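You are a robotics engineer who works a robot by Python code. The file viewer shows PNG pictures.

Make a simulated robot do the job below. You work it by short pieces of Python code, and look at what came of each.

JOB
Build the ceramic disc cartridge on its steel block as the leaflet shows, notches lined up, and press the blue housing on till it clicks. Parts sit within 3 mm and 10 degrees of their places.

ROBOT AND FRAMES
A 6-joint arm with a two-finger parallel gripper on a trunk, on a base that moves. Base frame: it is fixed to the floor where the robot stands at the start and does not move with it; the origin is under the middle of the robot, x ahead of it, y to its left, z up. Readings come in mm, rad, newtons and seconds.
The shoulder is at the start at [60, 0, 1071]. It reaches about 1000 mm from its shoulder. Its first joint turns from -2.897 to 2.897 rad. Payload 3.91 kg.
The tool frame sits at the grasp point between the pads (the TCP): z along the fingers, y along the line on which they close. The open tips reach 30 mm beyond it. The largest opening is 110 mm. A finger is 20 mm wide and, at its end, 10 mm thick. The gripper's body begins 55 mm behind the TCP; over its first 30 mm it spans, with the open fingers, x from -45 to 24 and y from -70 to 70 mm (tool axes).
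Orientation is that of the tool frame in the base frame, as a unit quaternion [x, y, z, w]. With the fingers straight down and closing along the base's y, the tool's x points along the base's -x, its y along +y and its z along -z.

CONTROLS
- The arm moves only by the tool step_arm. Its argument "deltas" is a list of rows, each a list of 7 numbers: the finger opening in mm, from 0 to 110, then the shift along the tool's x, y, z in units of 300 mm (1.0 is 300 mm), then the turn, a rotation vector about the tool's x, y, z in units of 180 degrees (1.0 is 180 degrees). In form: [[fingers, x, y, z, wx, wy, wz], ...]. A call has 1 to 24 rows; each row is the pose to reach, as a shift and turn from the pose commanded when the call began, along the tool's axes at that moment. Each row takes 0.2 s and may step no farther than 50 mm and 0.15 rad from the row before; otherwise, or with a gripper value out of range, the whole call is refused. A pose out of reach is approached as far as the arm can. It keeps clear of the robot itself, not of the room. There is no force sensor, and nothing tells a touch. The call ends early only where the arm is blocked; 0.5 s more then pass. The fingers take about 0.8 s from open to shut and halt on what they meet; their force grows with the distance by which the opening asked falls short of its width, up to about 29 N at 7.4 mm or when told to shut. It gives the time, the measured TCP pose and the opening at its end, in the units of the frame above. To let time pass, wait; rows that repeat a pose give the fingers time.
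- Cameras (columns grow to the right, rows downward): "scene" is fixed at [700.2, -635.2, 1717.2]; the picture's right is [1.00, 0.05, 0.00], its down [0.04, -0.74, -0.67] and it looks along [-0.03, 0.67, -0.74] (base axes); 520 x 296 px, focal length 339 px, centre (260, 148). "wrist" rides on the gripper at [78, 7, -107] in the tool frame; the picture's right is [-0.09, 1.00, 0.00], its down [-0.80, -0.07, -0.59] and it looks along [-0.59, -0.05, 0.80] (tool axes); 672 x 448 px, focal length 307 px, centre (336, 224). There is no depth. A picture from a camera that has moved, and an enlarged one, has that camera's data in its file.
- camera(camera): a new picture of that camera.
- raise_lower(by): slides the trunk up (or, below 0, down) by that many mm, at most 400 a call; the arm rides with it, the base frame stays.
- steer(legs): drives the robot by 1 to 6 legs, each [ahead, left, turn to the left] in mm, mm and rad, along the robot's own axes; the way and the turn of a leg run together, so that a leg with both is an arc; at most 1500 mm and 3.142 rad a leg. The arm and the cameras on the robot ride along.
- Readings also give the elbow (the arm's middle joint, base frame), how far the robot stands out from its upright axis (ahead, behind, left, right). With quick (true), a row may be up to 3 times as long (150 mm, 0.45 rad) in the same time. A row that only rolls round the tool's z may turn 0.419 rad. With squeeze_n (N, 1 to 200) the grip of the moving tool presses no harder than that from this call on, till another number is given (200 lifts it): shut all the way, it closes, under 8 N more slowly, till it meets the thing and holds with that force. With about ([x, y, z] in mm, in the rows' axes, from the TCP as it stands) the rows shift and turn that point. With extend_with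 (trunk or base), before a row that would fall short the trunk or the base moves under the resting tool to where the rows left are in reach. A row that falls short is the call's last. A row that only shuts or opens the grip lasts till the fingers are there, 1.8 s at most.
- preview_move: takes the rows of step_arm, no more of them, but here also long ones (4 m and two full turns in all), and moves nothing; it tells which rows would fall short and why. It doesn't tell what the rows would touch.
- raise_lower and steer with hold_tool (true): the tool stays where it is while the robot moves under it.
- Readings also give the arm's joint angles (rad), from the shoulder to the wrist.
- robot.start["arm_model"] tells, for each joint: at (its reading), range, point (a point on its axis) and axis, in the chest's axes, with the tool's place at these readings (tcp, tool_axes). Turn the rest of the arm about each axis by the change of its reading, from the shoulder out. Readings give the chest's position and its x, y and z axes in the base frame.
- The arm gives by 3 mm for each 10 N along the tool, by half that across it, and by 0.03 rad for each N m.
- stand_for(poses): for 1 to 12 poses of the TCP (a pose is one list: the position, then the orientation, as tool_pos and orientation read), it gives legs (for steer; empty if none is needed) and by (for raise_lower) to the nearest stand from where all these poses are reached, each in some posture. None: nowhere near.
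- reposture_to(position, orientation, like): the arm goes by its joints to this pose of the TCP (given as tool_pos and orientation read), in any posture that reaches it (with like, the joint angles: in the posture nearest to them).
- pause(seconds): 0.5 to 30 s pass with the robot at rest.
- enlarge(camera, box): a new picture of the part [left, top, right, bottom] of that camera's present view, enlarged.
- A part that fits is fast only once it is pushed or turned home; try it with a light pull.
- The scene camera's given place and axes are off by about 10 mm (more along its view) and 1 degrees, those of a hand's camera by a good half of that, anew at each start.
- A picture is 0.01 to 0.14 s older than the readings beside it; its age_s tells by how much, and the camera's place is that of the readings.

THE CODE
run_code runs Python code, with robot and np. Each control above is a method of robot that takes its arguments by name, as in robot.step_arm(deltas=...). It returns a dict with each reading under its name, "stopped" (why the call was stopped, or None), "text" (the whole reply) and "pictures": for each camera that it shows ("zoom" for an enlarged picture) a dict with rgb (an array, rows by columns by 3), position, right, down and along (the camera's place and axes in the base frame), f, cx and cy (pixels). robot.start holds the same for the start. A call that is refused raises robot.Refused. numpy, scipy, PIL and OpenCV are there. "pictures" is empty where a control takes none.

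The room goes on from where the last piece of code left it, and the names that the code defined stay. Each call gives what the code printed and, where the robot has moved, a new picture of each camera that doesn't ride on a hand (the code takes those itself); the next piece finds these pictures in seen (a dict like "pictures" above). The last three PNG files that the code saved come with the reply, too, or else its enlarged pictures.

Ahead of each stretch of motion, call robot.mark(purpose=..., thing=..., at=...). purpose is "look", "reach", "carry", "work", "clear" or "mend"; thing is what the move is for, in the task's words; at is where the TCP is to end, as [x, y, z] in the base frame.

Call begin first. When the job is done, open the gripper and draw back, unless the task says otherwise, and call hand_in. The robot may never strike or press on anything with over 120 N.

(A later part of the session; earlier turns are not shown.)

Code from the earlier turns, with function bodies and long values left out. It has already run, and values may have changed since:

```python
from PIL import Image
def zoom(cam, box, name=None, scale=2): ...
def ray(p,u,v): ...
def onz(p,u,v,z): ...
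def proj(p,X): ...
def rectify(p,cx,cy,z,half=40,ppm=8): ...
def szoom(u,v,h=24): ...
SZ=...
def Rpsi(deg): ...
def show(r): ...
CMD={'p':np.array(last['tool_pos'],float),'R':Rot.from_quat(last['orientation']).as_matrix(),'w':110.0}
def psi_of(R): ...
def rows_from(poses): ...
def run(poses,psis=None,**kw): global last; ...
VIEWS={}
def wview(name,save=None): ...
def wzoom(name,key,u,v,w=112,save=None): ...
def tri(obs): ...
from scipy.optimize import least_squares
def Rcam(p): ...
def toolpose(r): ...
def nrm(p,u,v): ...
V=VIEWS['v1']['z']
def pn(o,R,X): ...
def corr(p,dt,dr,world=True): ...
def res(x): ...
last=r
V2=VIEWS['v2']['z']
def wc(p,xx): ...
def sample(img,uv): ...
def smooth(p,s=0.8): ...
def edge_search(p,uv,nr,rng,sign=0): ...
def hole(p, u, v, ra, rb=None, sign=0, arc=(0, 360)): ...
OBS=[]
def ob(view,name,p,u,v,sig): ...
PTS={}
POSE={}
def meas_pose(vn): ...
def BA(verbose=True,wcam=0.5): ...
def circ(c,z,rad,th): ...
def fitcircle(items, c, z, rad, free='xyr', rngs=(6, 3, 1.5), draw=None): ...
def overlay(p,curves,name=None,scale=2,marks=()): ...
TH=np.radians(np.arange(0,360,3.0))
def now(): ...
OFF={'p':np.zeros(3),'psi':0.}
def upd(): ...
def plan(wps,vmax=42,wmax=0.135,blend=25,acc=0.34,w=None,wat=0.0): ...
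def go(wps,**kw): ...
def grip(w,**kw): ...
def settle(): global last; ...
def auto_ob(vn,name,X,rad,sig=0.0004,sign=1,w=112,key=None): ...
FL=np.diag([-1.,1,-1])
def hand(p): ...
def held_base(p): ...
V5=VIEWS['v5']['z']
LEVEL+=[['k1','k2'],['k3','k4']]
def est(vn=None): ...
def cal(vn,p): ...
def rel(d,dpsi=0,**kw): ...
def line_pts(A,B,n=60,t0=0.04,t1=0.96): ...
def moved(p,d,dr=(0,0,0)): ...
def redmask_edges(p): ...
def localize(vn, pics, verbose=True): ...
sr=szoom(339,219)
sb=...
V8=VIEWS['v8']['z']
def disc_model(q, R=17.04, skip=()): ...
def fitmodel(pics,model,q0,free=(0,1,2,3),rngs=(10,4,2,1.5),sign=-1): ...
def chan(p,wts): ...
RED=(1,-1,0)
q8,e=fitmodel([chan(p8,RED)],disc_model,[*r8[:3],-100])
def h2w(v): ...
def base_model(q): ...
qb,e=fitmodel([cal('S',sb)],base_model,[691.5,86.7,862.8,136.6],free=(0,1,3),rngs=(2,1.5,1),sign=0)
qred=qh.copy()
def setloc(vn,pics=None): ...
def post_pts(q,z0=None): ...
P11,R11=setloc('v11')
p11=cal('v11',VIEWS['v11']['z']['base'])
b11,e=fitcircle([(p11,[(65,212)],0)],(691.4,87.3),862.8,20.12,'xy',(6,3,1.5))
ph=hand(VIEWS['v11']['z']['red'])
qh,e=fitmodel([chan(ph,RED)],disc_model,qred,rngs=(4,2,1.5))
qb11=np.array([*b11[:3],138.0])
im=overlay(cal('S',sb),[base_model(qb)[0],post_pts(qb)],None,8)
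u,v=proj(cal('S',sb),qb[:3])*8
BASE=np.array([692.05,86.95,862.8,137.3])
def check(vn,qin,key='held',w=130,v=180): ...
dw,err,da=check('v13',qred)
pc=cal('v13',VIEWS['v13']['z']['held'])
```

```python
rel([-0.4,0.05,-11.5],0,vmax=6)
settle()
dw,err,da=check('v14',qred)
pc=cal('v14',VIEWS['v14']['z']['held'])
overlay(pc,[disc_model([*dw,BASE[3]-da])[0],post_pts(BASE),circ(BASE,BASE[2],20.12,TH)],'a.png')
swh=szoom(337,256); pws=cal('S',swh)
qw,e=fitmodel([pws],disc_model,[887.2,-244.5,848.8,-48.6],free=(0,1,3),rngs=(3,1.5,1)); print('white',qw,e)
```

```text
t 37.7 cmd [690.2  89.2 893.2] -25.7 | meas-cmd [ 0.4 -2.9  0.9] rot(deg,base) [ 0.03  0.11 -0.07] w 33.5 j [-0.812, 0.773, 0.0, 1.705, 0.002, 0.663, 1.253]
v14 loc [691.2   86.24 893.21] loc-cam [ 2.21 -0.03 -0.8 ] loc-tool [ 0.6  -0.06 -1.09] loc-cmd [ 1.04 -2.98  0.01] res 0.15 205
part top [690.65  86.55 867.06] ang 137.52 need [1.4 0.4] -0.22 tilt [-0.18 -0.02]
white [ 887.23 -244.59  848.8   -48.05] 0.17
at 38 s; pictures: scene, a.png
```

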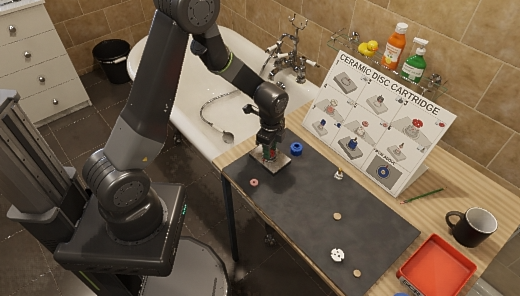

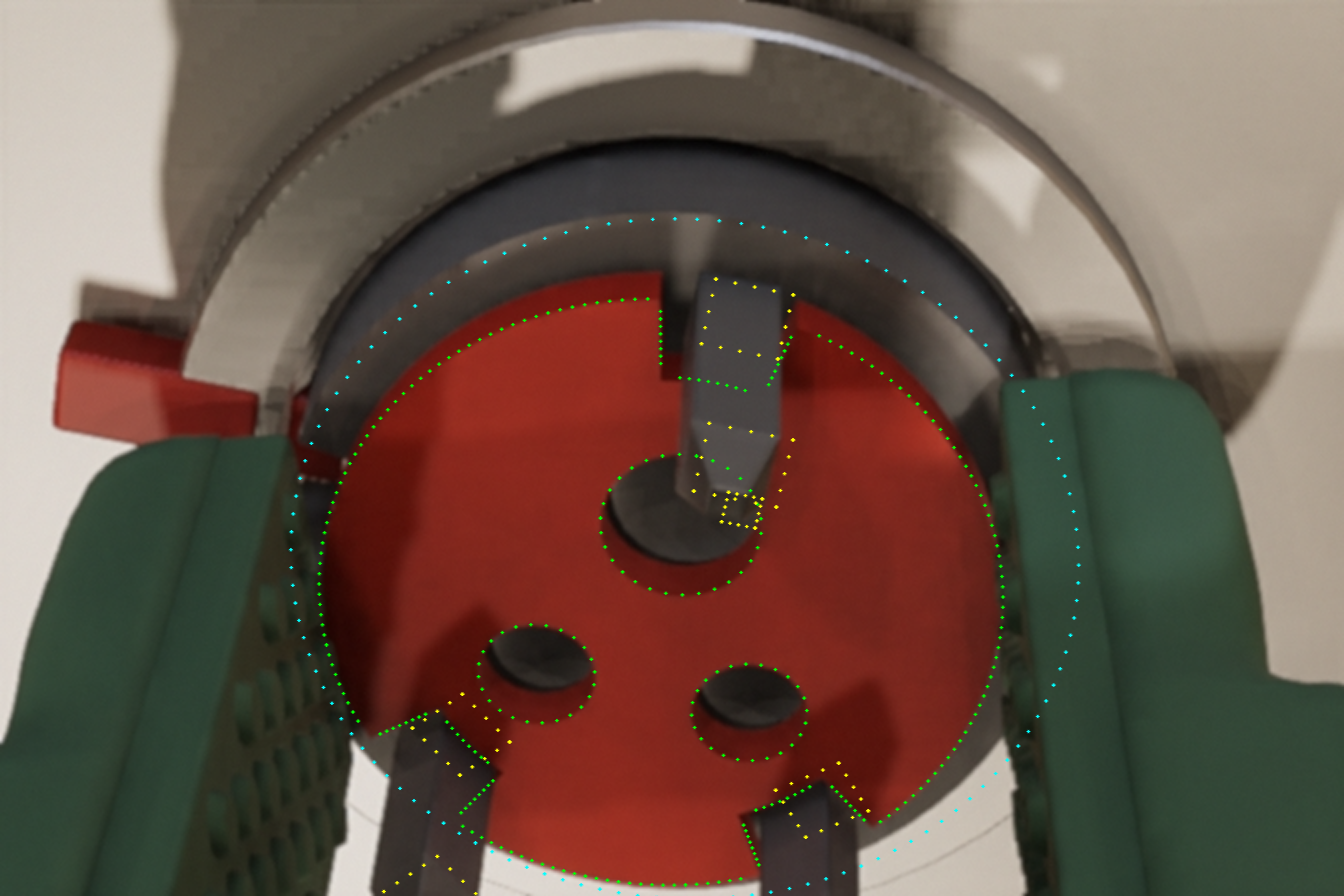

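```python
robot.mark(purpose="clear", thing="red seal disc", at=[691.5,86.5,893])
grip(50)
OFF['p']=np.array([1.0,-2.0,0.3]); OFF['psi']=-0.1
robot.mark(purpose="reach", thing="white ceramic disc", at=[887.2,-244.6,872])
if last['width']>46:
    go([([691.3,86.8,950],-25.8),([887.2,-244.6,935],-48),([887.2,-244.6,897],-48)],blend=[24,30])
    settle(); upd()
    p=wview('v15','b.png'); wzoom('v15','white',320,175,120)
    p15=cal('v15',VIEWS['v15']['z']['white'])
    q15,e=fitmodel([p15],disc_model,qw,rngs=(30,12,5,2,1.5)); print(q15,e)
    overlay(p15,[disc_model(q15)[0]],'a.png')
    sb=szoom(270,156); Image.fromarray(sb['rgb']).resize((1040,592),Image.BICUBIC).save('c.png')
```

```text
t 39.0 cmd [690.2  89.2 893.2] -25.7 | meas-cmd [ 1.3 -2.8  0.8] rot(deg,base) [-0.06  0.25 -0.07] w 50.2 j [-0.812, 0.773, 0.0, 1.702, 0.002, 0.668, 1.255]
t 42.8 cmd [ 886.2 -242.6  896.7] -47.9 | meas-cmd [-3.5 -3.6 -1.3] rot(deg,base) [ 0.08  0.47 -0.26] w 50.2 j [-0.026, 0.911, 0.0, 1.37, 0.002, 0.864, 0.857]
est [ 884.55 -246.13  896.06] psi -48.09 tilt [-0.28  0.1 ] tip [ 884.4  -246.08  866.07] OFF [-1.65 -3.53 -0.64] -0.19 w 50.2
[ 886.5  -244.67  848.68  -48.18] 0.14
at 43 s; pictures: scene, b.png, a.png, c.png
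```

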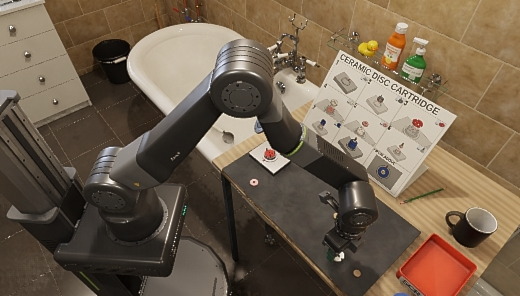

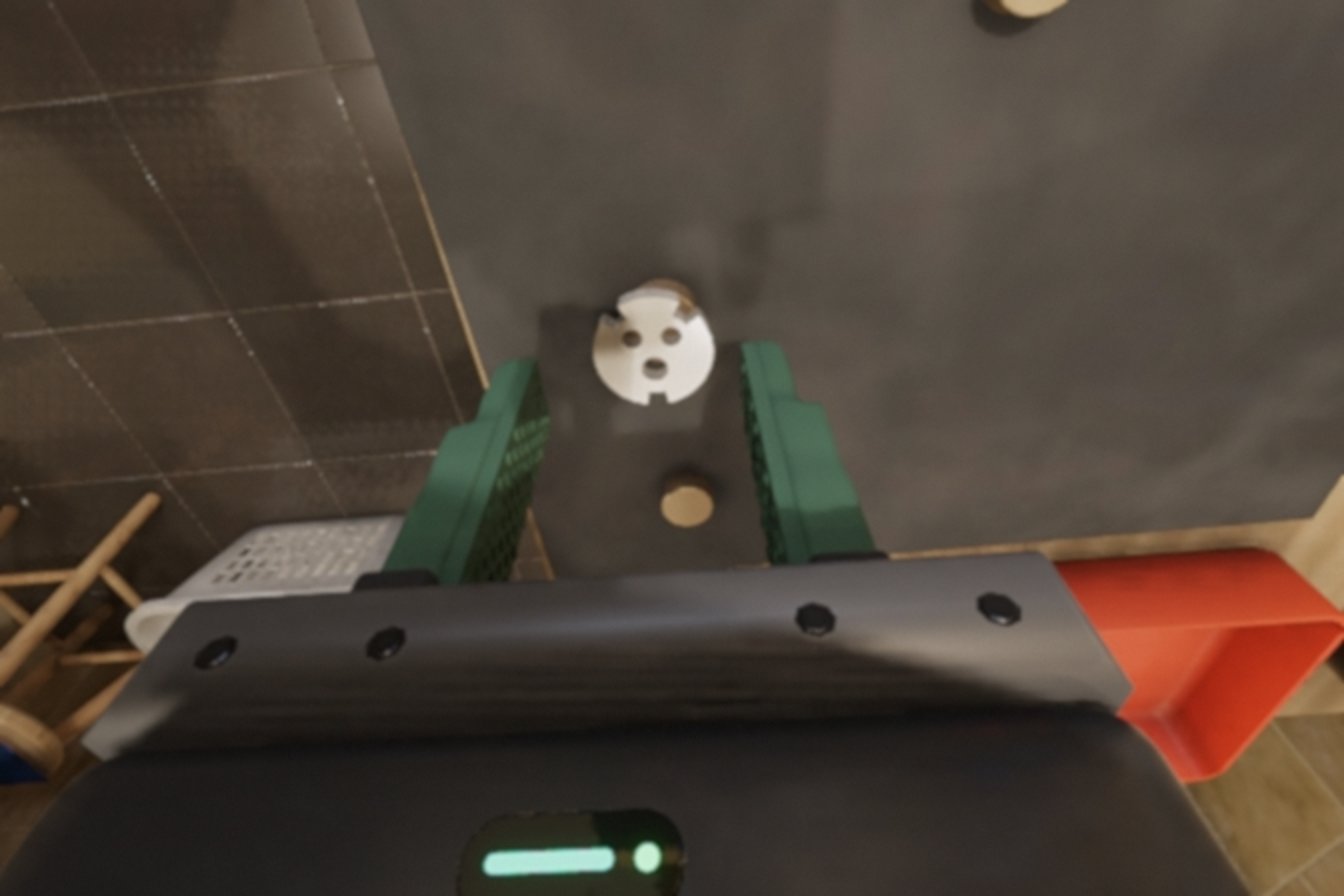

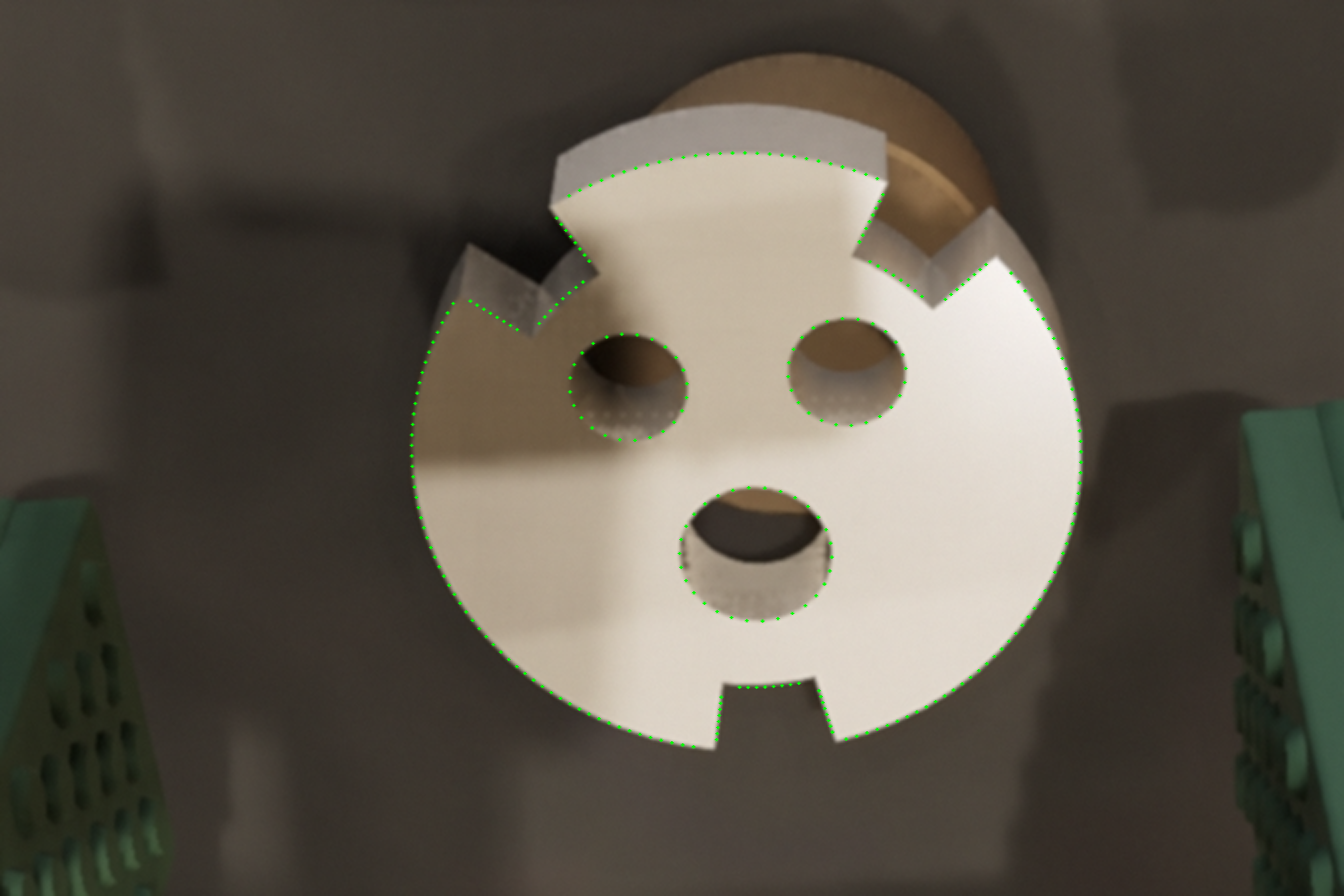

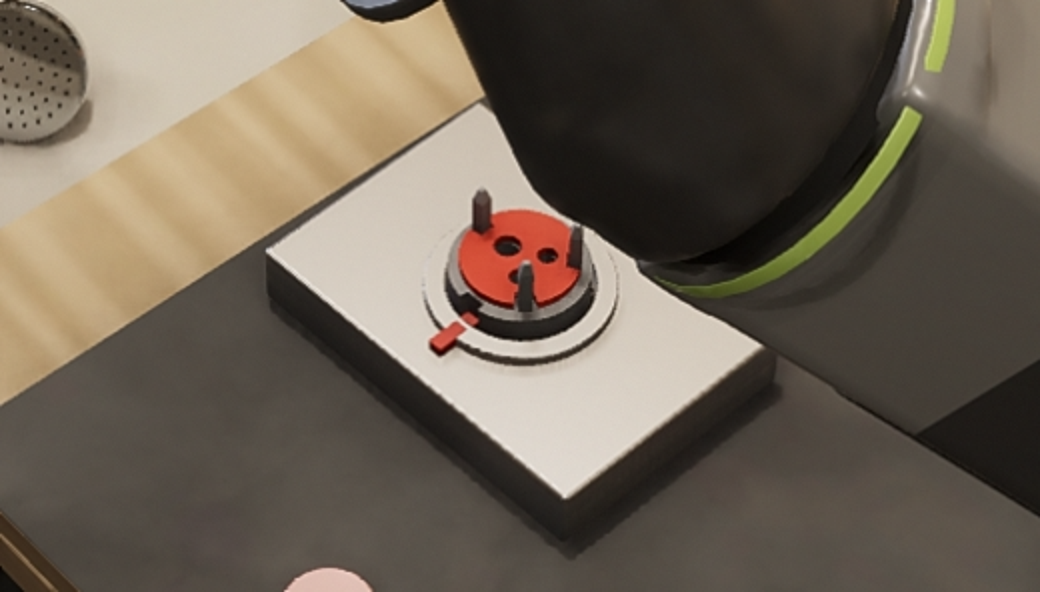

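```python
P15,_=est()
robot.mark(purpose="reach", thing="white ceramic disc", at=[887.2,-244.6,874])
d=np.array([q15[0]-P15[0],q15[1]-P15[1],q15[2]+25.2-P15[2]]); d[:2]*=0.6
rel(d,vmax=12)
settle(); upd()
p=wview('v16'); wzoom('v16','white',322,195,130)
ph=hand(VIEWS['v16']['z']['white'])
qh,e=fitmodel([ph],disc_model,[0,0,-25.2,0],rngs=(25,10,4,1.5)); print('in hand frame',qh,e)
overlay(ph,[disc_model(qh)[0]],'a.png');
```

```text
t 44.5 cmd [ 887.4 -241.7  874.5] -47.9 | meas-cmd [-1.1 -3.1 -0.7] rot(deg,base) [ 0.08  0.47 -0.26] w 50.2 j [-0.03, 0.951, 0.0, 1.365, 0.002, 0.831, 0.86]
est [ 886.89 -242.92  874.63] psi -48.08 tilt [-0.36  0.16] tip [ 886.7  -242.84  844.63] OFF [-0.48 -1.2   0.12] -0.18 w 50.2
in hand frame [  0.05  -0.73 -26.2   -0.13] 0.23
at 45 s; pictures: scene, a.png
```

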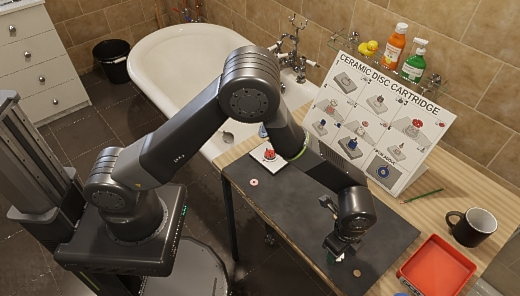

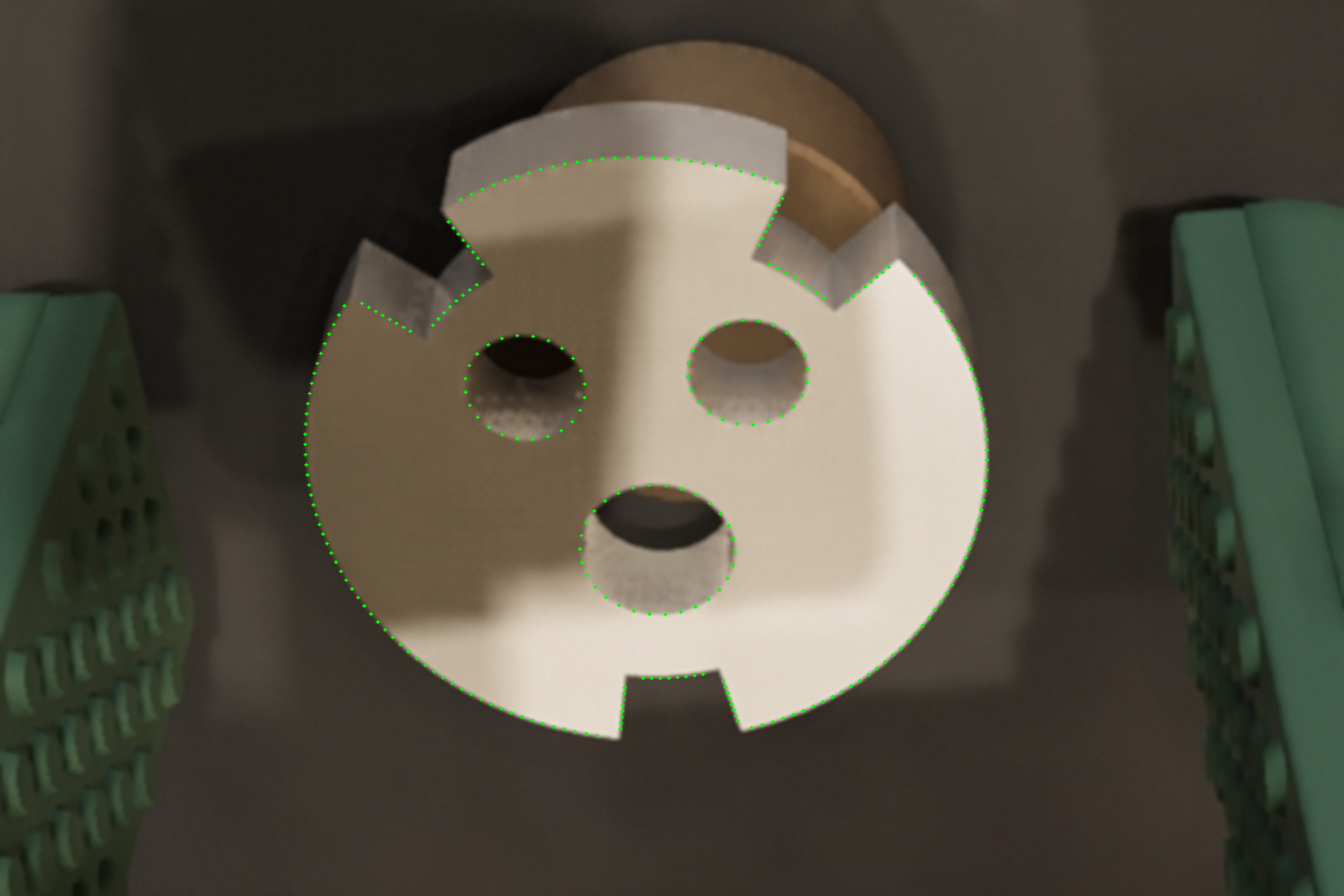

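```python
tp=CMD['p']+h2w([0,-0.6,-1.0])
run([(tp,CMD['R'],CMD['w']),(tp,CMD['R'],0)],[CMD['psi']]*2,squeeze_n=12)
settle(); upd()
p=wview('v17'); wzoom('v17','white',322,195,130)
ph=hand(VIEWS['v17']['z']['white'])
qwh,e=fitmodel([ph],disc_model,[0,0,-25.2,0],rngs=(20,8,3,1.5)); print('in hand frame',qwh,e)
overlay(ph,[disc_model(qwh)[0]],'a.png')
psb2=cal('S',sb)
qr,e=fitmodel([chan(psb2,RED)],disc_model,[691.3,87,865.8,137.3],free=(0,1,3),rngs=(2,1.5,1)); print('red on base (scene)',qr,e)
print(fitcircle([(psb2,[(180,212),(245,265),(295,340)],-1)],(691,87),862.8,20.12,'xy',(2,1.5,1)))
```

```text
t 46.5 cmd [ 886.9 -242.1  873.5] -47.9 | meas-cmd [-0.2 -3.3  0.7] rot(deg,base) [ 0.03  0.36 -0.26] w 33.2 j [-0.026, 0.951, 0.0, 1.368, 0.003, 0.826, 0.859]
est [ 885.83 -245.11  874.88] psi -48.08 tilt [-0.3   0.16] tip [ 885.68 -245.02  844.88] OFF [-1.1  -2.98  1.37] -0.18 w 33.1
in hand frame [ -0.85   0.08 -25.16  -0.08] 0.29
red on base (scene) [690.89  87.59 865.8  137.43] 0.45
(array([690.9 ,  87.2 , 862.8 ,  20.12]), 0.13)
at 47 s; pictures: scene, a.png
```

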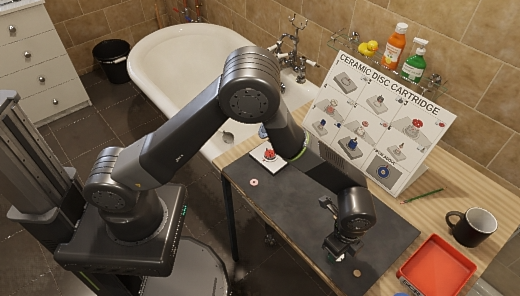

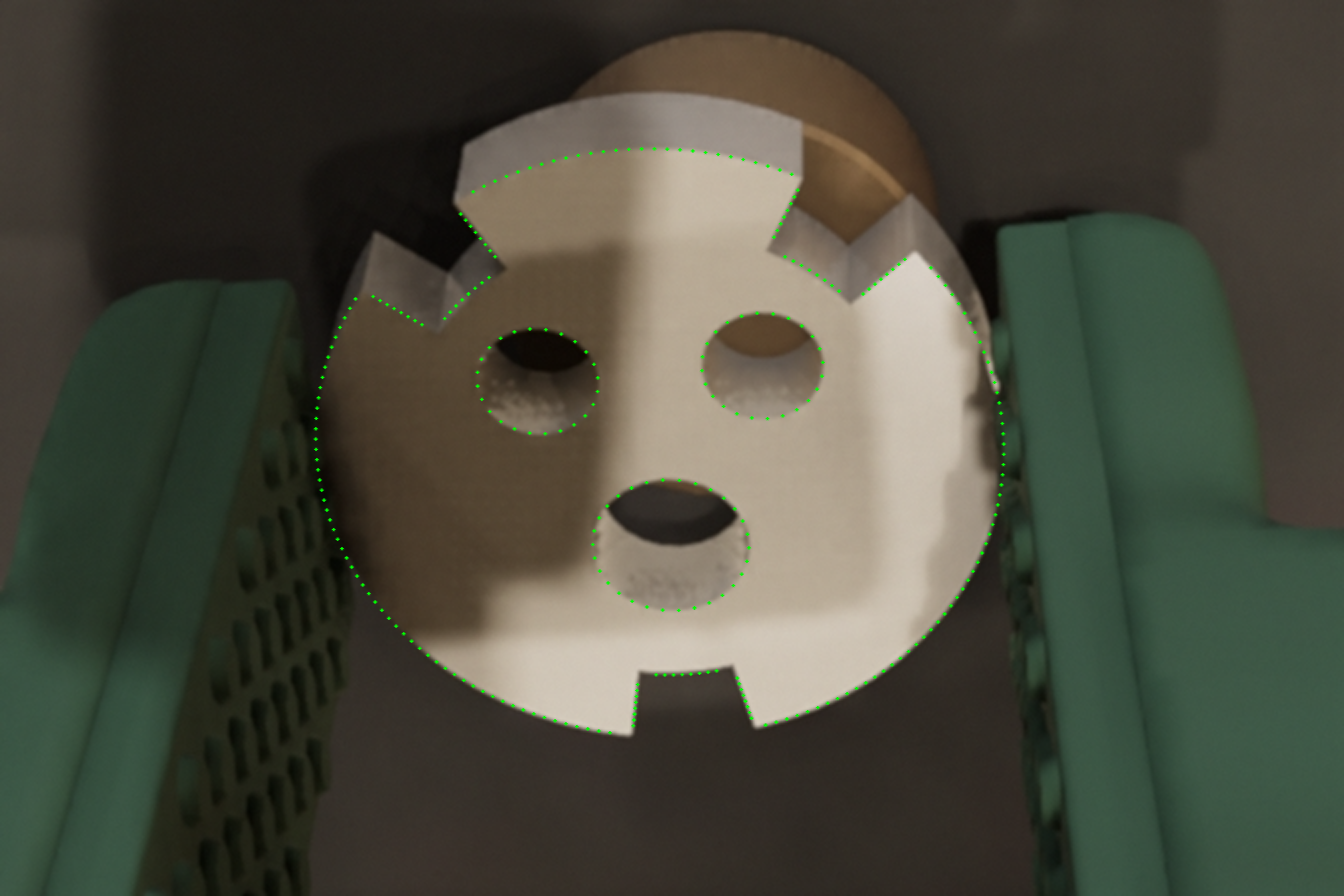

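```python
BASE=np.array([691.4,86.7,862.8,137.3])
psi_t=BASE[3]-qwh[3]
tgt=np.r_[BASE[:2],0]-Rpsi(psi_t)@FL@np.array([qwh[0],qwh[1],0]); print(psi_t,tgt)
OFF['p']=np.array([1.3,-2.0,0.0]); OFF['psi']=-0.15
here=CMD['p']+OFF['p']
wps=[([here[0],here[1],925],-36),([tgt[0],tgt[1],945],psi_t-10),([tgt[0],tgt[1],918],psi_t)]
poses,psis=plan(wps,blend=[35,20],wmax=0.149,acc=0.5); print(len(poses),np.round([p[0][2] for p in poses]),np.round(psis))
if len(poses)<=24:
    robot.mark(purpose="carry", thing="white ceramic disc onto the red seal", at=[tgt[0],tgt[1],897])
    run(poses,psis); settle(); upd()
    dw,err,da=check('v18',qwh)
    Image.fromarray(VIEWS['v18']['full']['rgb']).resize((1344,896),Image.BICUBIC).save('b.png')
    pc=cal('v18',VIEWS['v18']['z']['held'])
    overlay(pc,[disc_model([*dw,BASE[3]-da])[0],post_pts(BASE),circ(BASE,BASE[2],20.12,TH)],'a.png')
```

```text
137.38000000000002 [690.82868898  87.33443181   0.        ]
23 [891. 915. 925. 927. 928. 929. 930. 931. 932. 933. 934. 935. 936. 937.
 938. 940. 941. 942. 943. 944. 942. 929. 918.] [-44. -35. -27. -18. -10.  -2.   7.  15.  24.  32.  41.  49.  57.  66.
  74.  83.  91. 100. 108. 116. 125. 133. 138.]
t 52.7 cmd [689.5  89.3 918. ] 137.5 | meas-cmd [ 1.7 -2.  -0.9] rot(deg,base) [-0.07  0.15 -0.24] w 33.1 j [-0.812, 0.726, 0.0, 1.693, 0.003, 0.726, -1.593]
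est [690.37  88.24 918.11] psi 137.25 tilt [-0.11 -0.09] tip [690.32  88.19 888.11] OFF [ 0.85 -1.09  0.11] -0.28 w 33.1
v18 loc [691.15  88.66 916.79] loc-cam [ 0.78  0.42 -1.32] loc-tool [ 0.05  1.36 -0.31] loc-cmd [ 1.62 -0.67 -1.21] res 0.25 210
part top [691.67  87.99 891.63] ang 137.17 need [-0.27 -1.29] 0.13 tilt [-0.11 -0.09]
at 53 s; pictures: scene, b.png, a.png
```

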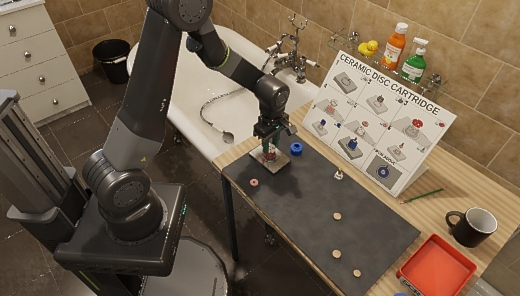

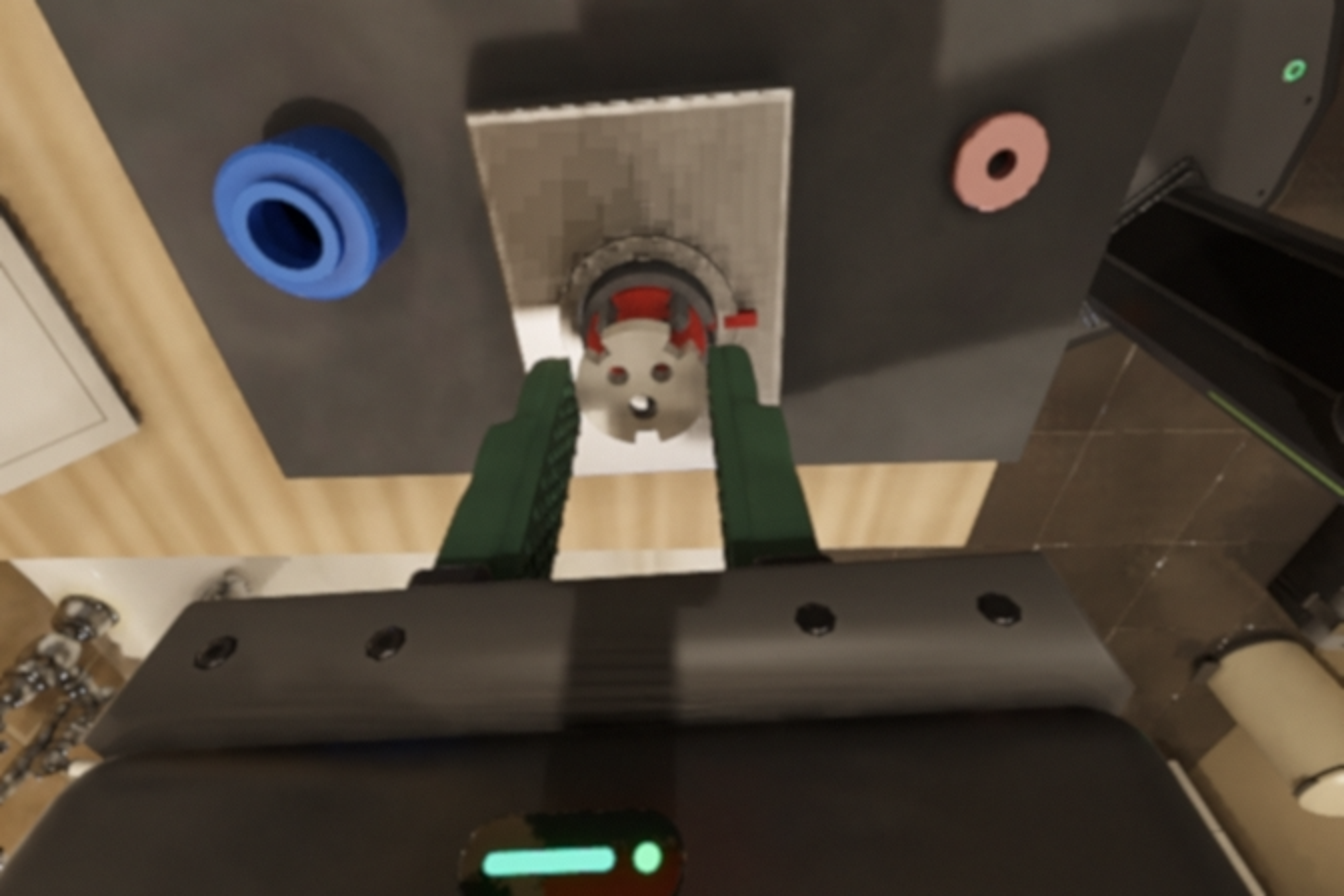

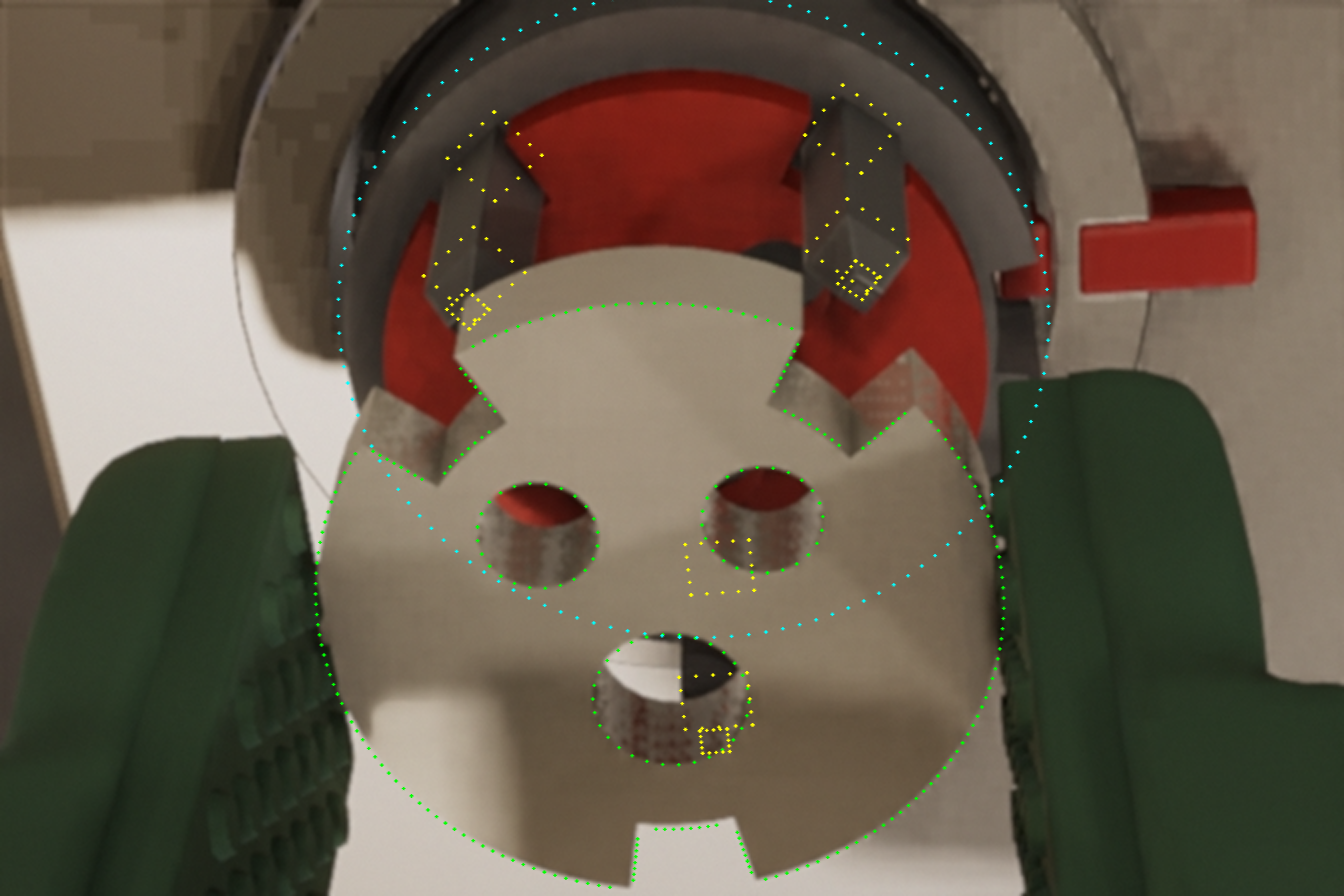

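```python
V18=VIEWS['v18']['z']
wzoom('v18','pink',500,81,112); wzoom('v18','blue',153,108,140); wzoom('v18','key',365,160,60); wzoom('v18','m',143,238,60); wzoom('v18','base',322,155,112)
ims=[V18[k]['rgb'] for k in ('pink','blue','key','m')]
Image.fromarray(np.vstack([np.hstack(ims[:2]),np.hstack(ims[2:])])).save('b.png')
def hole_at(vn,p,X,rad,sign=1,verbose=True):
    pc=cal(vn,p)
    c,e=fitcircle([(pc,[(0,360)],sign)],X[:2],X[2],rad,'xyr',np.array((2.5,1.2,0.6))*max(1,p['f']/307.4*0.6))
    uv=proj(pc,c[:3]); 
    if verbose: print(vn,c,e)
    return uv,e
f11=VIEWS['v11']['full']
for vn,p in(('v1',V['pink']),('v8',V8['pink']),('v11',f11),('v18',V18['pink'])): hole_at(vn,p,PTS['pink'],4.3)
for vn,p in(('v1',V['blue']),('v11',f11),('v18',V18['blue'])): hole_at(vn,p,PTS['blue'],9.3)
pb=cal('v18',V18['blue']); c=PTS['blue']
overlay(pb,[circ(c,c[2],9.3,TH),circ(c,c[2],12.7,TH),circ(c,832.3,20.2,TH)],'a.png');
```

```text
v1 [645.27 -13.01 838.46   4.4 ] 0.09
v8 [645.45 -13.73 838.46   4.35] 0.15
v11 [645.6  -12.61 838.46   3.89] 0.1
v18 [645.63 -12.42 838.46   4.39] 0.12
v1 [780.54 127.73 866.36   9.38] 0.1
v11 [779.11 127.65 866.36   8.8 ] 0.09
v18 [780.04 126.71 866.36   9.33] 0.14
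at 53 s; pictures: b.png, a.png
```

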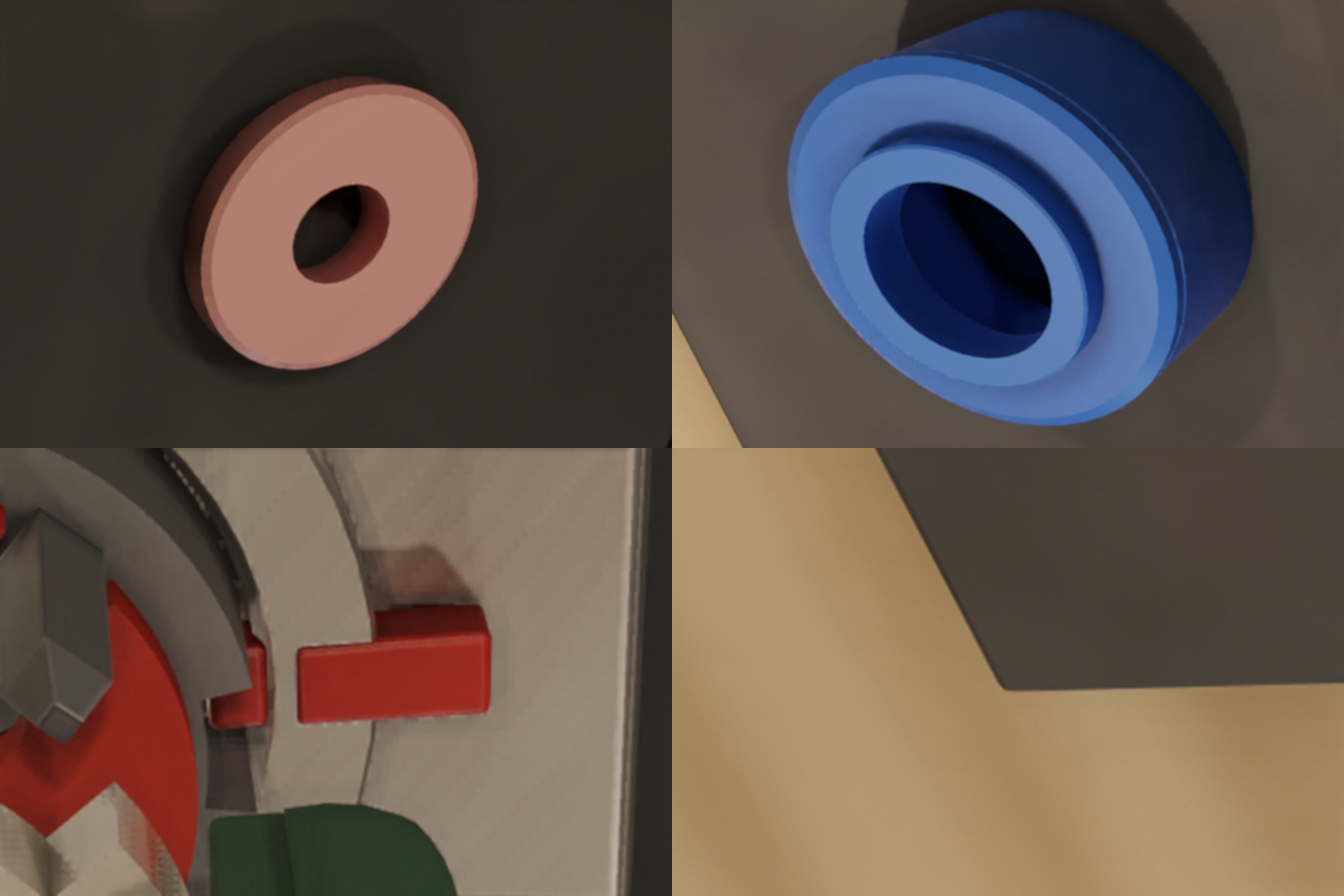

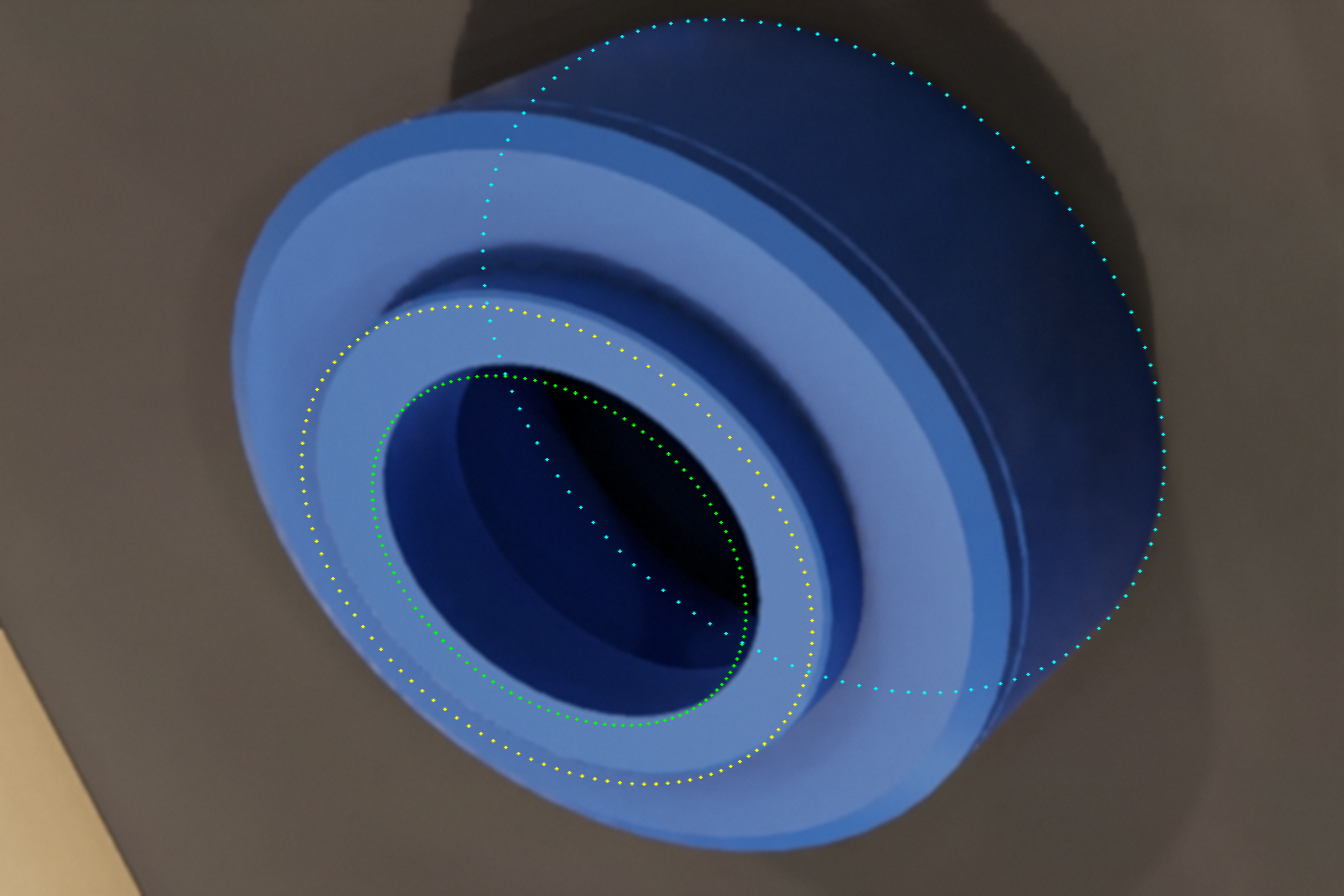

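```python
import inspect
OBS[:]=[o for o in OBS if not(o[1] in('pink','blue') and o[0] in('v1','S'))]
for vn,p,sg in(('v1',V['pink'],0.0003),('v8',V8['pink'],0.0005),('v11',f11,0.0007),('v18',V18['pink'],0.0003),('S',SZ['pink'],0.00015)):
    uv,e=hole_at(vn,p,PTS['pink'],4.3,verbose=False); ob(vn,'pink',p,*uv,sg)
for vn,p,sg in(('v1',V['blue'],0.0003),('v11',f11,0.0007),('v18',V18['blue'],0.0003),('S',SZ['blue'],0.00015)):
    uv,e=hole_at(vn,p,PTS['blue'],9.3,verbose=False); ob(vn,'blue',p,*uv,sg)
ob('v18','k1',V18['key'],297.5,648-448,0.0005); ob('v18','k2',V18['key'],298.5,724-448,0.0005)
ob('v18','m',V18['m'],1004-672,690-448,0.001)
b11p=VIEWS['v11']['z']['base']
ob('v11','k2',b11p,258/2,408/2,0.0005); ob('v11','k1',b11p,248/2,490/2,0.0005)
ob('v11','m',f11,1201/2,191/2,0.002)
for vn,p,q in(('v8',V8['red'],q8),):
    for nm,(a_,b_,rad) in dict(rA=(5,0,3.95),rB=(-5.03,5.5,2.95),rC=(-5.03,-5.5,2.95)).items():
        t=np.radians(q[3]); X=np.array([q[0]+a_*np.cos(t)-b_*np.sin(t),q[1]+a_*np.sin(t)+b_*np.cos(t),q[2]])
        uv,e=hole_at(vn,chan(p,RED),X,rad,verbose=False); ob(vn,nm,p,*uv,0.0003)
        uv,e=hole_at('S',chan(sr,RED),X,rad,verbose=False); ob('S',nm,sr,*uv,0.00015)
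for nm,rad in(('wA',3.95),('wB',2.95),('wC',2.95)):
    p=VIEWS['v15']['z']['white']; uv,e=hole_at('v15',p,PTS[nm]+np.array([-0.7,0,0]),rad,verbose=False); ob('v15',nm,p,*uv,0.0004)
LEVEL.append(['rA','rB','rC'])
# looser prior on each view's position: the readings are noisy by about 0.8 mm
def BA2(**kw):
    global least_squares
    return BA(**kw)
src_fix=True
s=BA(wcam=0.6)
```

```text
cost 33.5 scene [ 0.3 -7.   6.4] [-0.99 -0.44 -0.69] wrist [  82.45   12.79 -109.58] [0.31 0.22 0.4 ] [-0.16  0.82 -0.28] [0.09 0.06 0.05]
gap {'v0': 1.12, 'v1': 3.12, 'v2': 0.81}
s0 fit-tool_pos [-0.06 -0.22 -0.32] fit-cam [-0.06 -0.22 -0.32] [-0.008  0.001  0.001]
v0 fit-tool_pos [0.28 0.74 0.17] fit-cam [-0.18 -0.49 -0.11] [0. 0. 0.]
v1 fit-tool_pos [-0.95 -0.09  0.52] fit-cam [-0.07 -0.29  0.52] [-0.01   0.056 -0.04 ]
v11 fit-tool_pos [ 1.58 -0.03  0.17] fit-cam [0.34 0.96 1.15] [ 0.004 -0.034 -0.021]
v15 fit-tool_pos [ 2.22 -0.19  0.81] fit-cam [ 0.37 -0.26  0.15] [-0.004 -0.012 -0.003]
v18 fit-tool_pos [-0.52  0.63  0.39] fit-cam [ 0.21 -0.31 -0.62] [ 0.027 -0.048  0.064]
v2 fit-tool_pos [-0.8   0.75 -0.16] fit-cam [ 0.1  -0.09 -0.45] [0.033 0.031 0.035]
v3 fit-tool_pos [-0.99  0.54  0.05] fit-cam [-0.33 -0.77  0.17] [-0.014  0.017 -0.032]
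v5 fit-tool_pos [ 0.4   1.36 -0.99] fit-cam [-0.51 -0.15 -0.53] [-0.008 -0.002  0.033]
v8 fit-tool_pos [ 0.25 -0.21 -0.63] fit-cam [-0.08 -0.42  0.13] [ 0.004  0.023 -0.04 ]
bB [ 970.9 -175.8  842.7] [0.3 0.4 0.5]
bC [ 971.5 -186.8  842.7] [0.3 0.4 0.5]
blue [779.9 127.3 865.3] [0.3 0.3 0.5]
c_back [675.7 157.  851.1] [0.3 0.4 0.5]
c_front [705.9  15.4 851.1] [0.3 0.3 0.5]
c_left [619.2  97.3 851.1] [0.3 0.3 0.5]
c_right [762.4  75.5 851.1] [0.4 0.4 0.5]
k1 [676.9  68.2 856.1] [0.2 0.3 0.4]
k2 [673.7  71.2 856.1] [0.2 0.3 0.4]
k3 [680.1  71.6 855.6] [0.6 0.4 1.6]
k4 [676.9  74.6 855.6] [0.6 0.4 1.6]
m [747.4 246.4 831.4] [0.4 0.7 0.8]
pink [644.6 -13.7 838. ] [0.3 0.3 0.4]
puck [ 934.9 -289.8  842.1] [0.4 0.4 0.8]
rA [ 900.5 -135.4  843.6] [0.4 1.  1.8]
rB [ 907.8 -126.5  843.6] [0.5 1.1 1.8]
rC [ 896.9 -124.5  843.6] [0.4 1.1 1.8]
wA [ 890.2 -248.6  848.7] [0.3 0.3 0.5]
wB [ 879.5 -244.8  848.7] [0.3 0.3 0.5]
wC [ 887.7 -237.5  848.7] [0.3 0.3 0.5]
big [(('w', 'v1', (-10, np.float64(-1.0))), array([0.2, 2.1]))]
at 53 s; pictures: none, as the robot has not moved
```

```python
wd,e=fitcircle([(cal('v2',V2['white']),[(-35,75),(105,155),(188,295)],-1),(cal('v15',VIEWS['v15']['z']['white']),[(-35,75),(190,295)],-1)],(886.8,-244.8),848.6,17,'xyzr',(6,3,1.5)); print('white',wd,e)
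qwh,e=fitmodel([hand(VIEWS['v17']['z']['white'])],disc_model,qwh,rngs=(10,4,2,1.5)); print('white in hand',qwh,e)
print('base in hand',fitcircle([(hand(VIEWS['v4']['z']['base']),[(-35,45),(120,166),(194,240)],-1)],(-0.3,0),-26,20.1,'xyz',(10,4,2)))
CB=np.mean([PTS[k] for k in('c_left','c_back','c_right','c_front')],0); print('block centre',CB.round(2))
p18=cal('v18',V18['base'])
print('ring v18',fitcircle([(p18,[(-110,25)],1)],CB[:2],CB[2]+4,21.35,'xy',(8,3,1.5)))
print('ring v11',fitcircle([(cal('v11',b11p),[(90,215)],1)],CB[:2],CB[2]+4,21.35,'xy',(8,3,1.5)))
print('ring v5',fitcircle([(cal('v5',V5['ring']),[(135,215),(238,310)],1)],CB[:2],CB[2]+4,21.35,'xy',(8,3,1.5)))
print('base v11',fitcircle([(cal('v11',b11p),[(65,212)],0)],(691.4,86.7),CB[2]+11,20.12,'xy',(6,3,1.5)))
b18,e=fitcircle([(p18,[(-115,25)],0)],(690.6,86.8),CB[2]+11,20.12,'xy',(6,3,1.5)); print('base v18',b18,e)
print('base scene',fitcircle([(cal('S',sb),[(180,212),(245,265),(295,340)],-1)],(690.6,86.8),CB[2]+11,20.12,'xy',(2,1.5,1)))
BASE=np.array([b18[0],b18[1],b18[2],137.3])
P,R=POSE['v18']; dw=P+R@FL@qwh[:3]; print('disc',dw.round(2),psi_of(R)+qwh[3],'need',(BASE[:2]-dw[:2]).round(2))
overlay(p18,[disc_model([*dw,psi_of(R)+qwh[3]])[0],post_pts(BASE),circ(BASE,BASE[2],20.12,TH),circ(CB,CB[2]+4,21.35,TH)],'a.png');
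```

```text
white [ 886.89 -244.85  848.69   17.06] 0.15
white in hand [ -0.6    0.05 -25.48  -0.08] 0.24
base in hand (array([ -0.72,   0.03, -26.13,  20.1 ]), 0.11)
block centre [690.83  86.3  851.1 ]
ring v18 (array([690.53,  86.52, 855.1 ,  21.35]), 0.32)
ring v11 (array([691.13,  85.9 , 855.1 ,  21.35]), 0.27)
ring v5 (array([691.09,  86.37, 855.1 ,  21.35]), 0.23)
base v11 (array([691.36,  86.34, 862.1 ,  20.12]), 0.17)
base v18 [689.97  86.87 862.1   20.12] 0.15
base scene (array([690.36,  86.99, 862.1 ,  20.12]), 0.14)
disc [690.96  87.46 892.01] 137.2325359921458 need [-0.99 -0.59]
at 53 s; pictures: a.png
```

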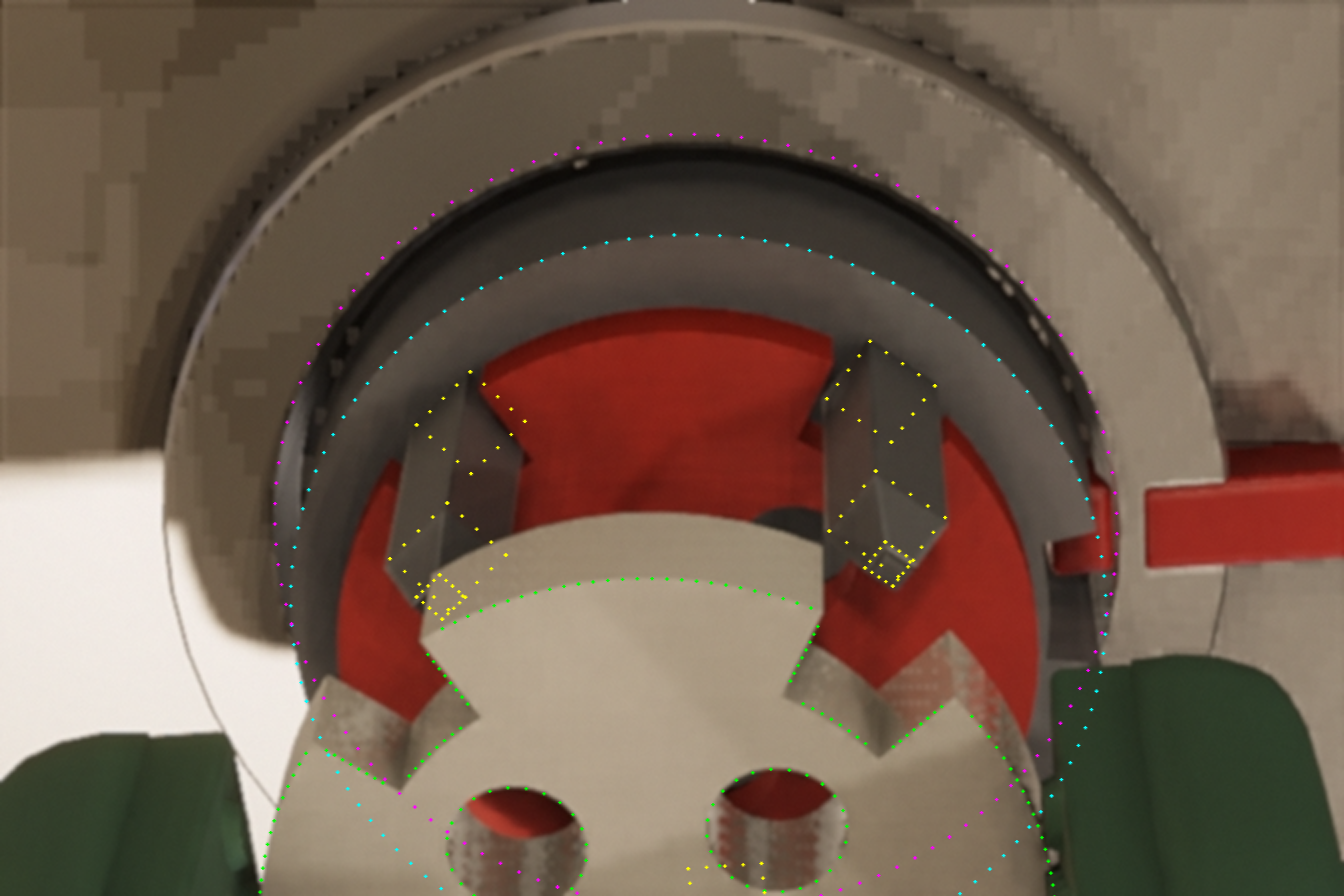

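```python
BASE=np.array([690.25,86.6,862.6,137.3])
def setloc2(vn,use=('pink','blue')):
    Pt,R,Pc=meas_pose(vn); P=0.4*Pt+0.6*Pc; POSE[vn]=(P,R); Z=VIEWS[vn]['z']; obs=[]
    for nm,rad in(('pink',4.37),('blue',9.35)):
        if nm not in use: continue
        u,v=proj(cal(vn,VIEWS[vn]['full']),PTS[nm])
        if not(10<u<662 and 10<v<290): continue
        if nm not in Z: wzoom(vn,nm,u,v,112)
        pc=cal(vn,Z[nm]); c,e=fitcircle([(pc,[(0,360)],1)],PTS[nm][:2],PTS[nm][2],rad,'xy',(24,10,4,1.5))
        if e<0.6: obs.append((pc,PTS[nm],proj(pc,c[:3]),1.0))
        else: print('skip',nm,e)
    km=(PTS['k1']+PTS['k2'])/2; t=PTS['k1']-PTS['k2']; t/=np.linalg.norm(t); o=np.array([t[1],-t[0],0]); hw=np.linalg.norm(PTS['k1']-PTS['k2'])/2
    u,v=proj(cal(vn,VIEWS[vn]['full']),km)
    if 'key' not in Z: wzoom(vn,'key',u,v,112)
    def solve(obs,extra=None):
        def f(d):
            out=[w*(proj(moved(pc,d),X)-uv) for pc,X,uv,w in obs]+[d/0.8*0.5]
            if extra: out.append(extra(d))
            return np.concatenate(out)
        return least_squares(f,np.zeros(3),loss='soft_l1')
    s=solve(obs); POSE[vn]=(P+s.x,R)
    print(vn,'loc',(P+s.x).round(2),'vs readings',s.x.round(2),'loc-cmd',(P+s.x-VIEWS[vn]['cmd'][0]).round(2),'res px',s.fun[:2*len(obs)].round(1))
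    return POSE[vn]
def check(vn,qin,key='held',w=130,v=180,use=('pink','blue')):
    p=wview(vn); wzoom(vn,key,322,v,w)
    P,R=setloc2(vn,use); dw=P+R@FL@np.array(qin[:3]); ang=(psi_of(R)+qin[3])%360
    err=BASE[:2]-dw[:2]; print('part top',dw.round(2),'ang',round(ang,2),'need',err.round(2),round(BASE[3]-ang,2),'tilt',np.degrees(R[:2,2]).round(2))
    return dw,err,BASE[3]-ang
rel([-0.7,-0.85,-3.2],0,vmax=6)
settle()
dw,err,da=check('v19',qwh,v=172)
pc=cal('v19',VIEWS['v19']['z']['held'])
overlay(pc,[disc_model([*dw,BASE[3]-da])[0],post_pts(BASE),circ(BASE,BASE[2],20.12,TH)],'a.png');
```

```text
t 54.1 cmd [688.8  88.5 914.8] 137.5 | meas-cmd [ 1.4 -1.7 -0.2] rot(deg,base) [ 0.04  0.11 -0.24] w 33.1 j [-0.812, 0.73, 0.0, 1.696, 0.003, 0.717, -1.593]
v19 loc [690.09  87.5  914.6 ] vs readings [ 0.39 -0.38  0.65] loc-cmd [ 1.27 -0.98 -0.2 ] res px [-0.1 -1.6  0.1  1.2]
part top [690.46  87.05 889.12] ang 137.19 need [-0.21 -0.45] 0.11 tilt [-0.1  -0.01]
at 55 s; pictures: scene, a.png
```

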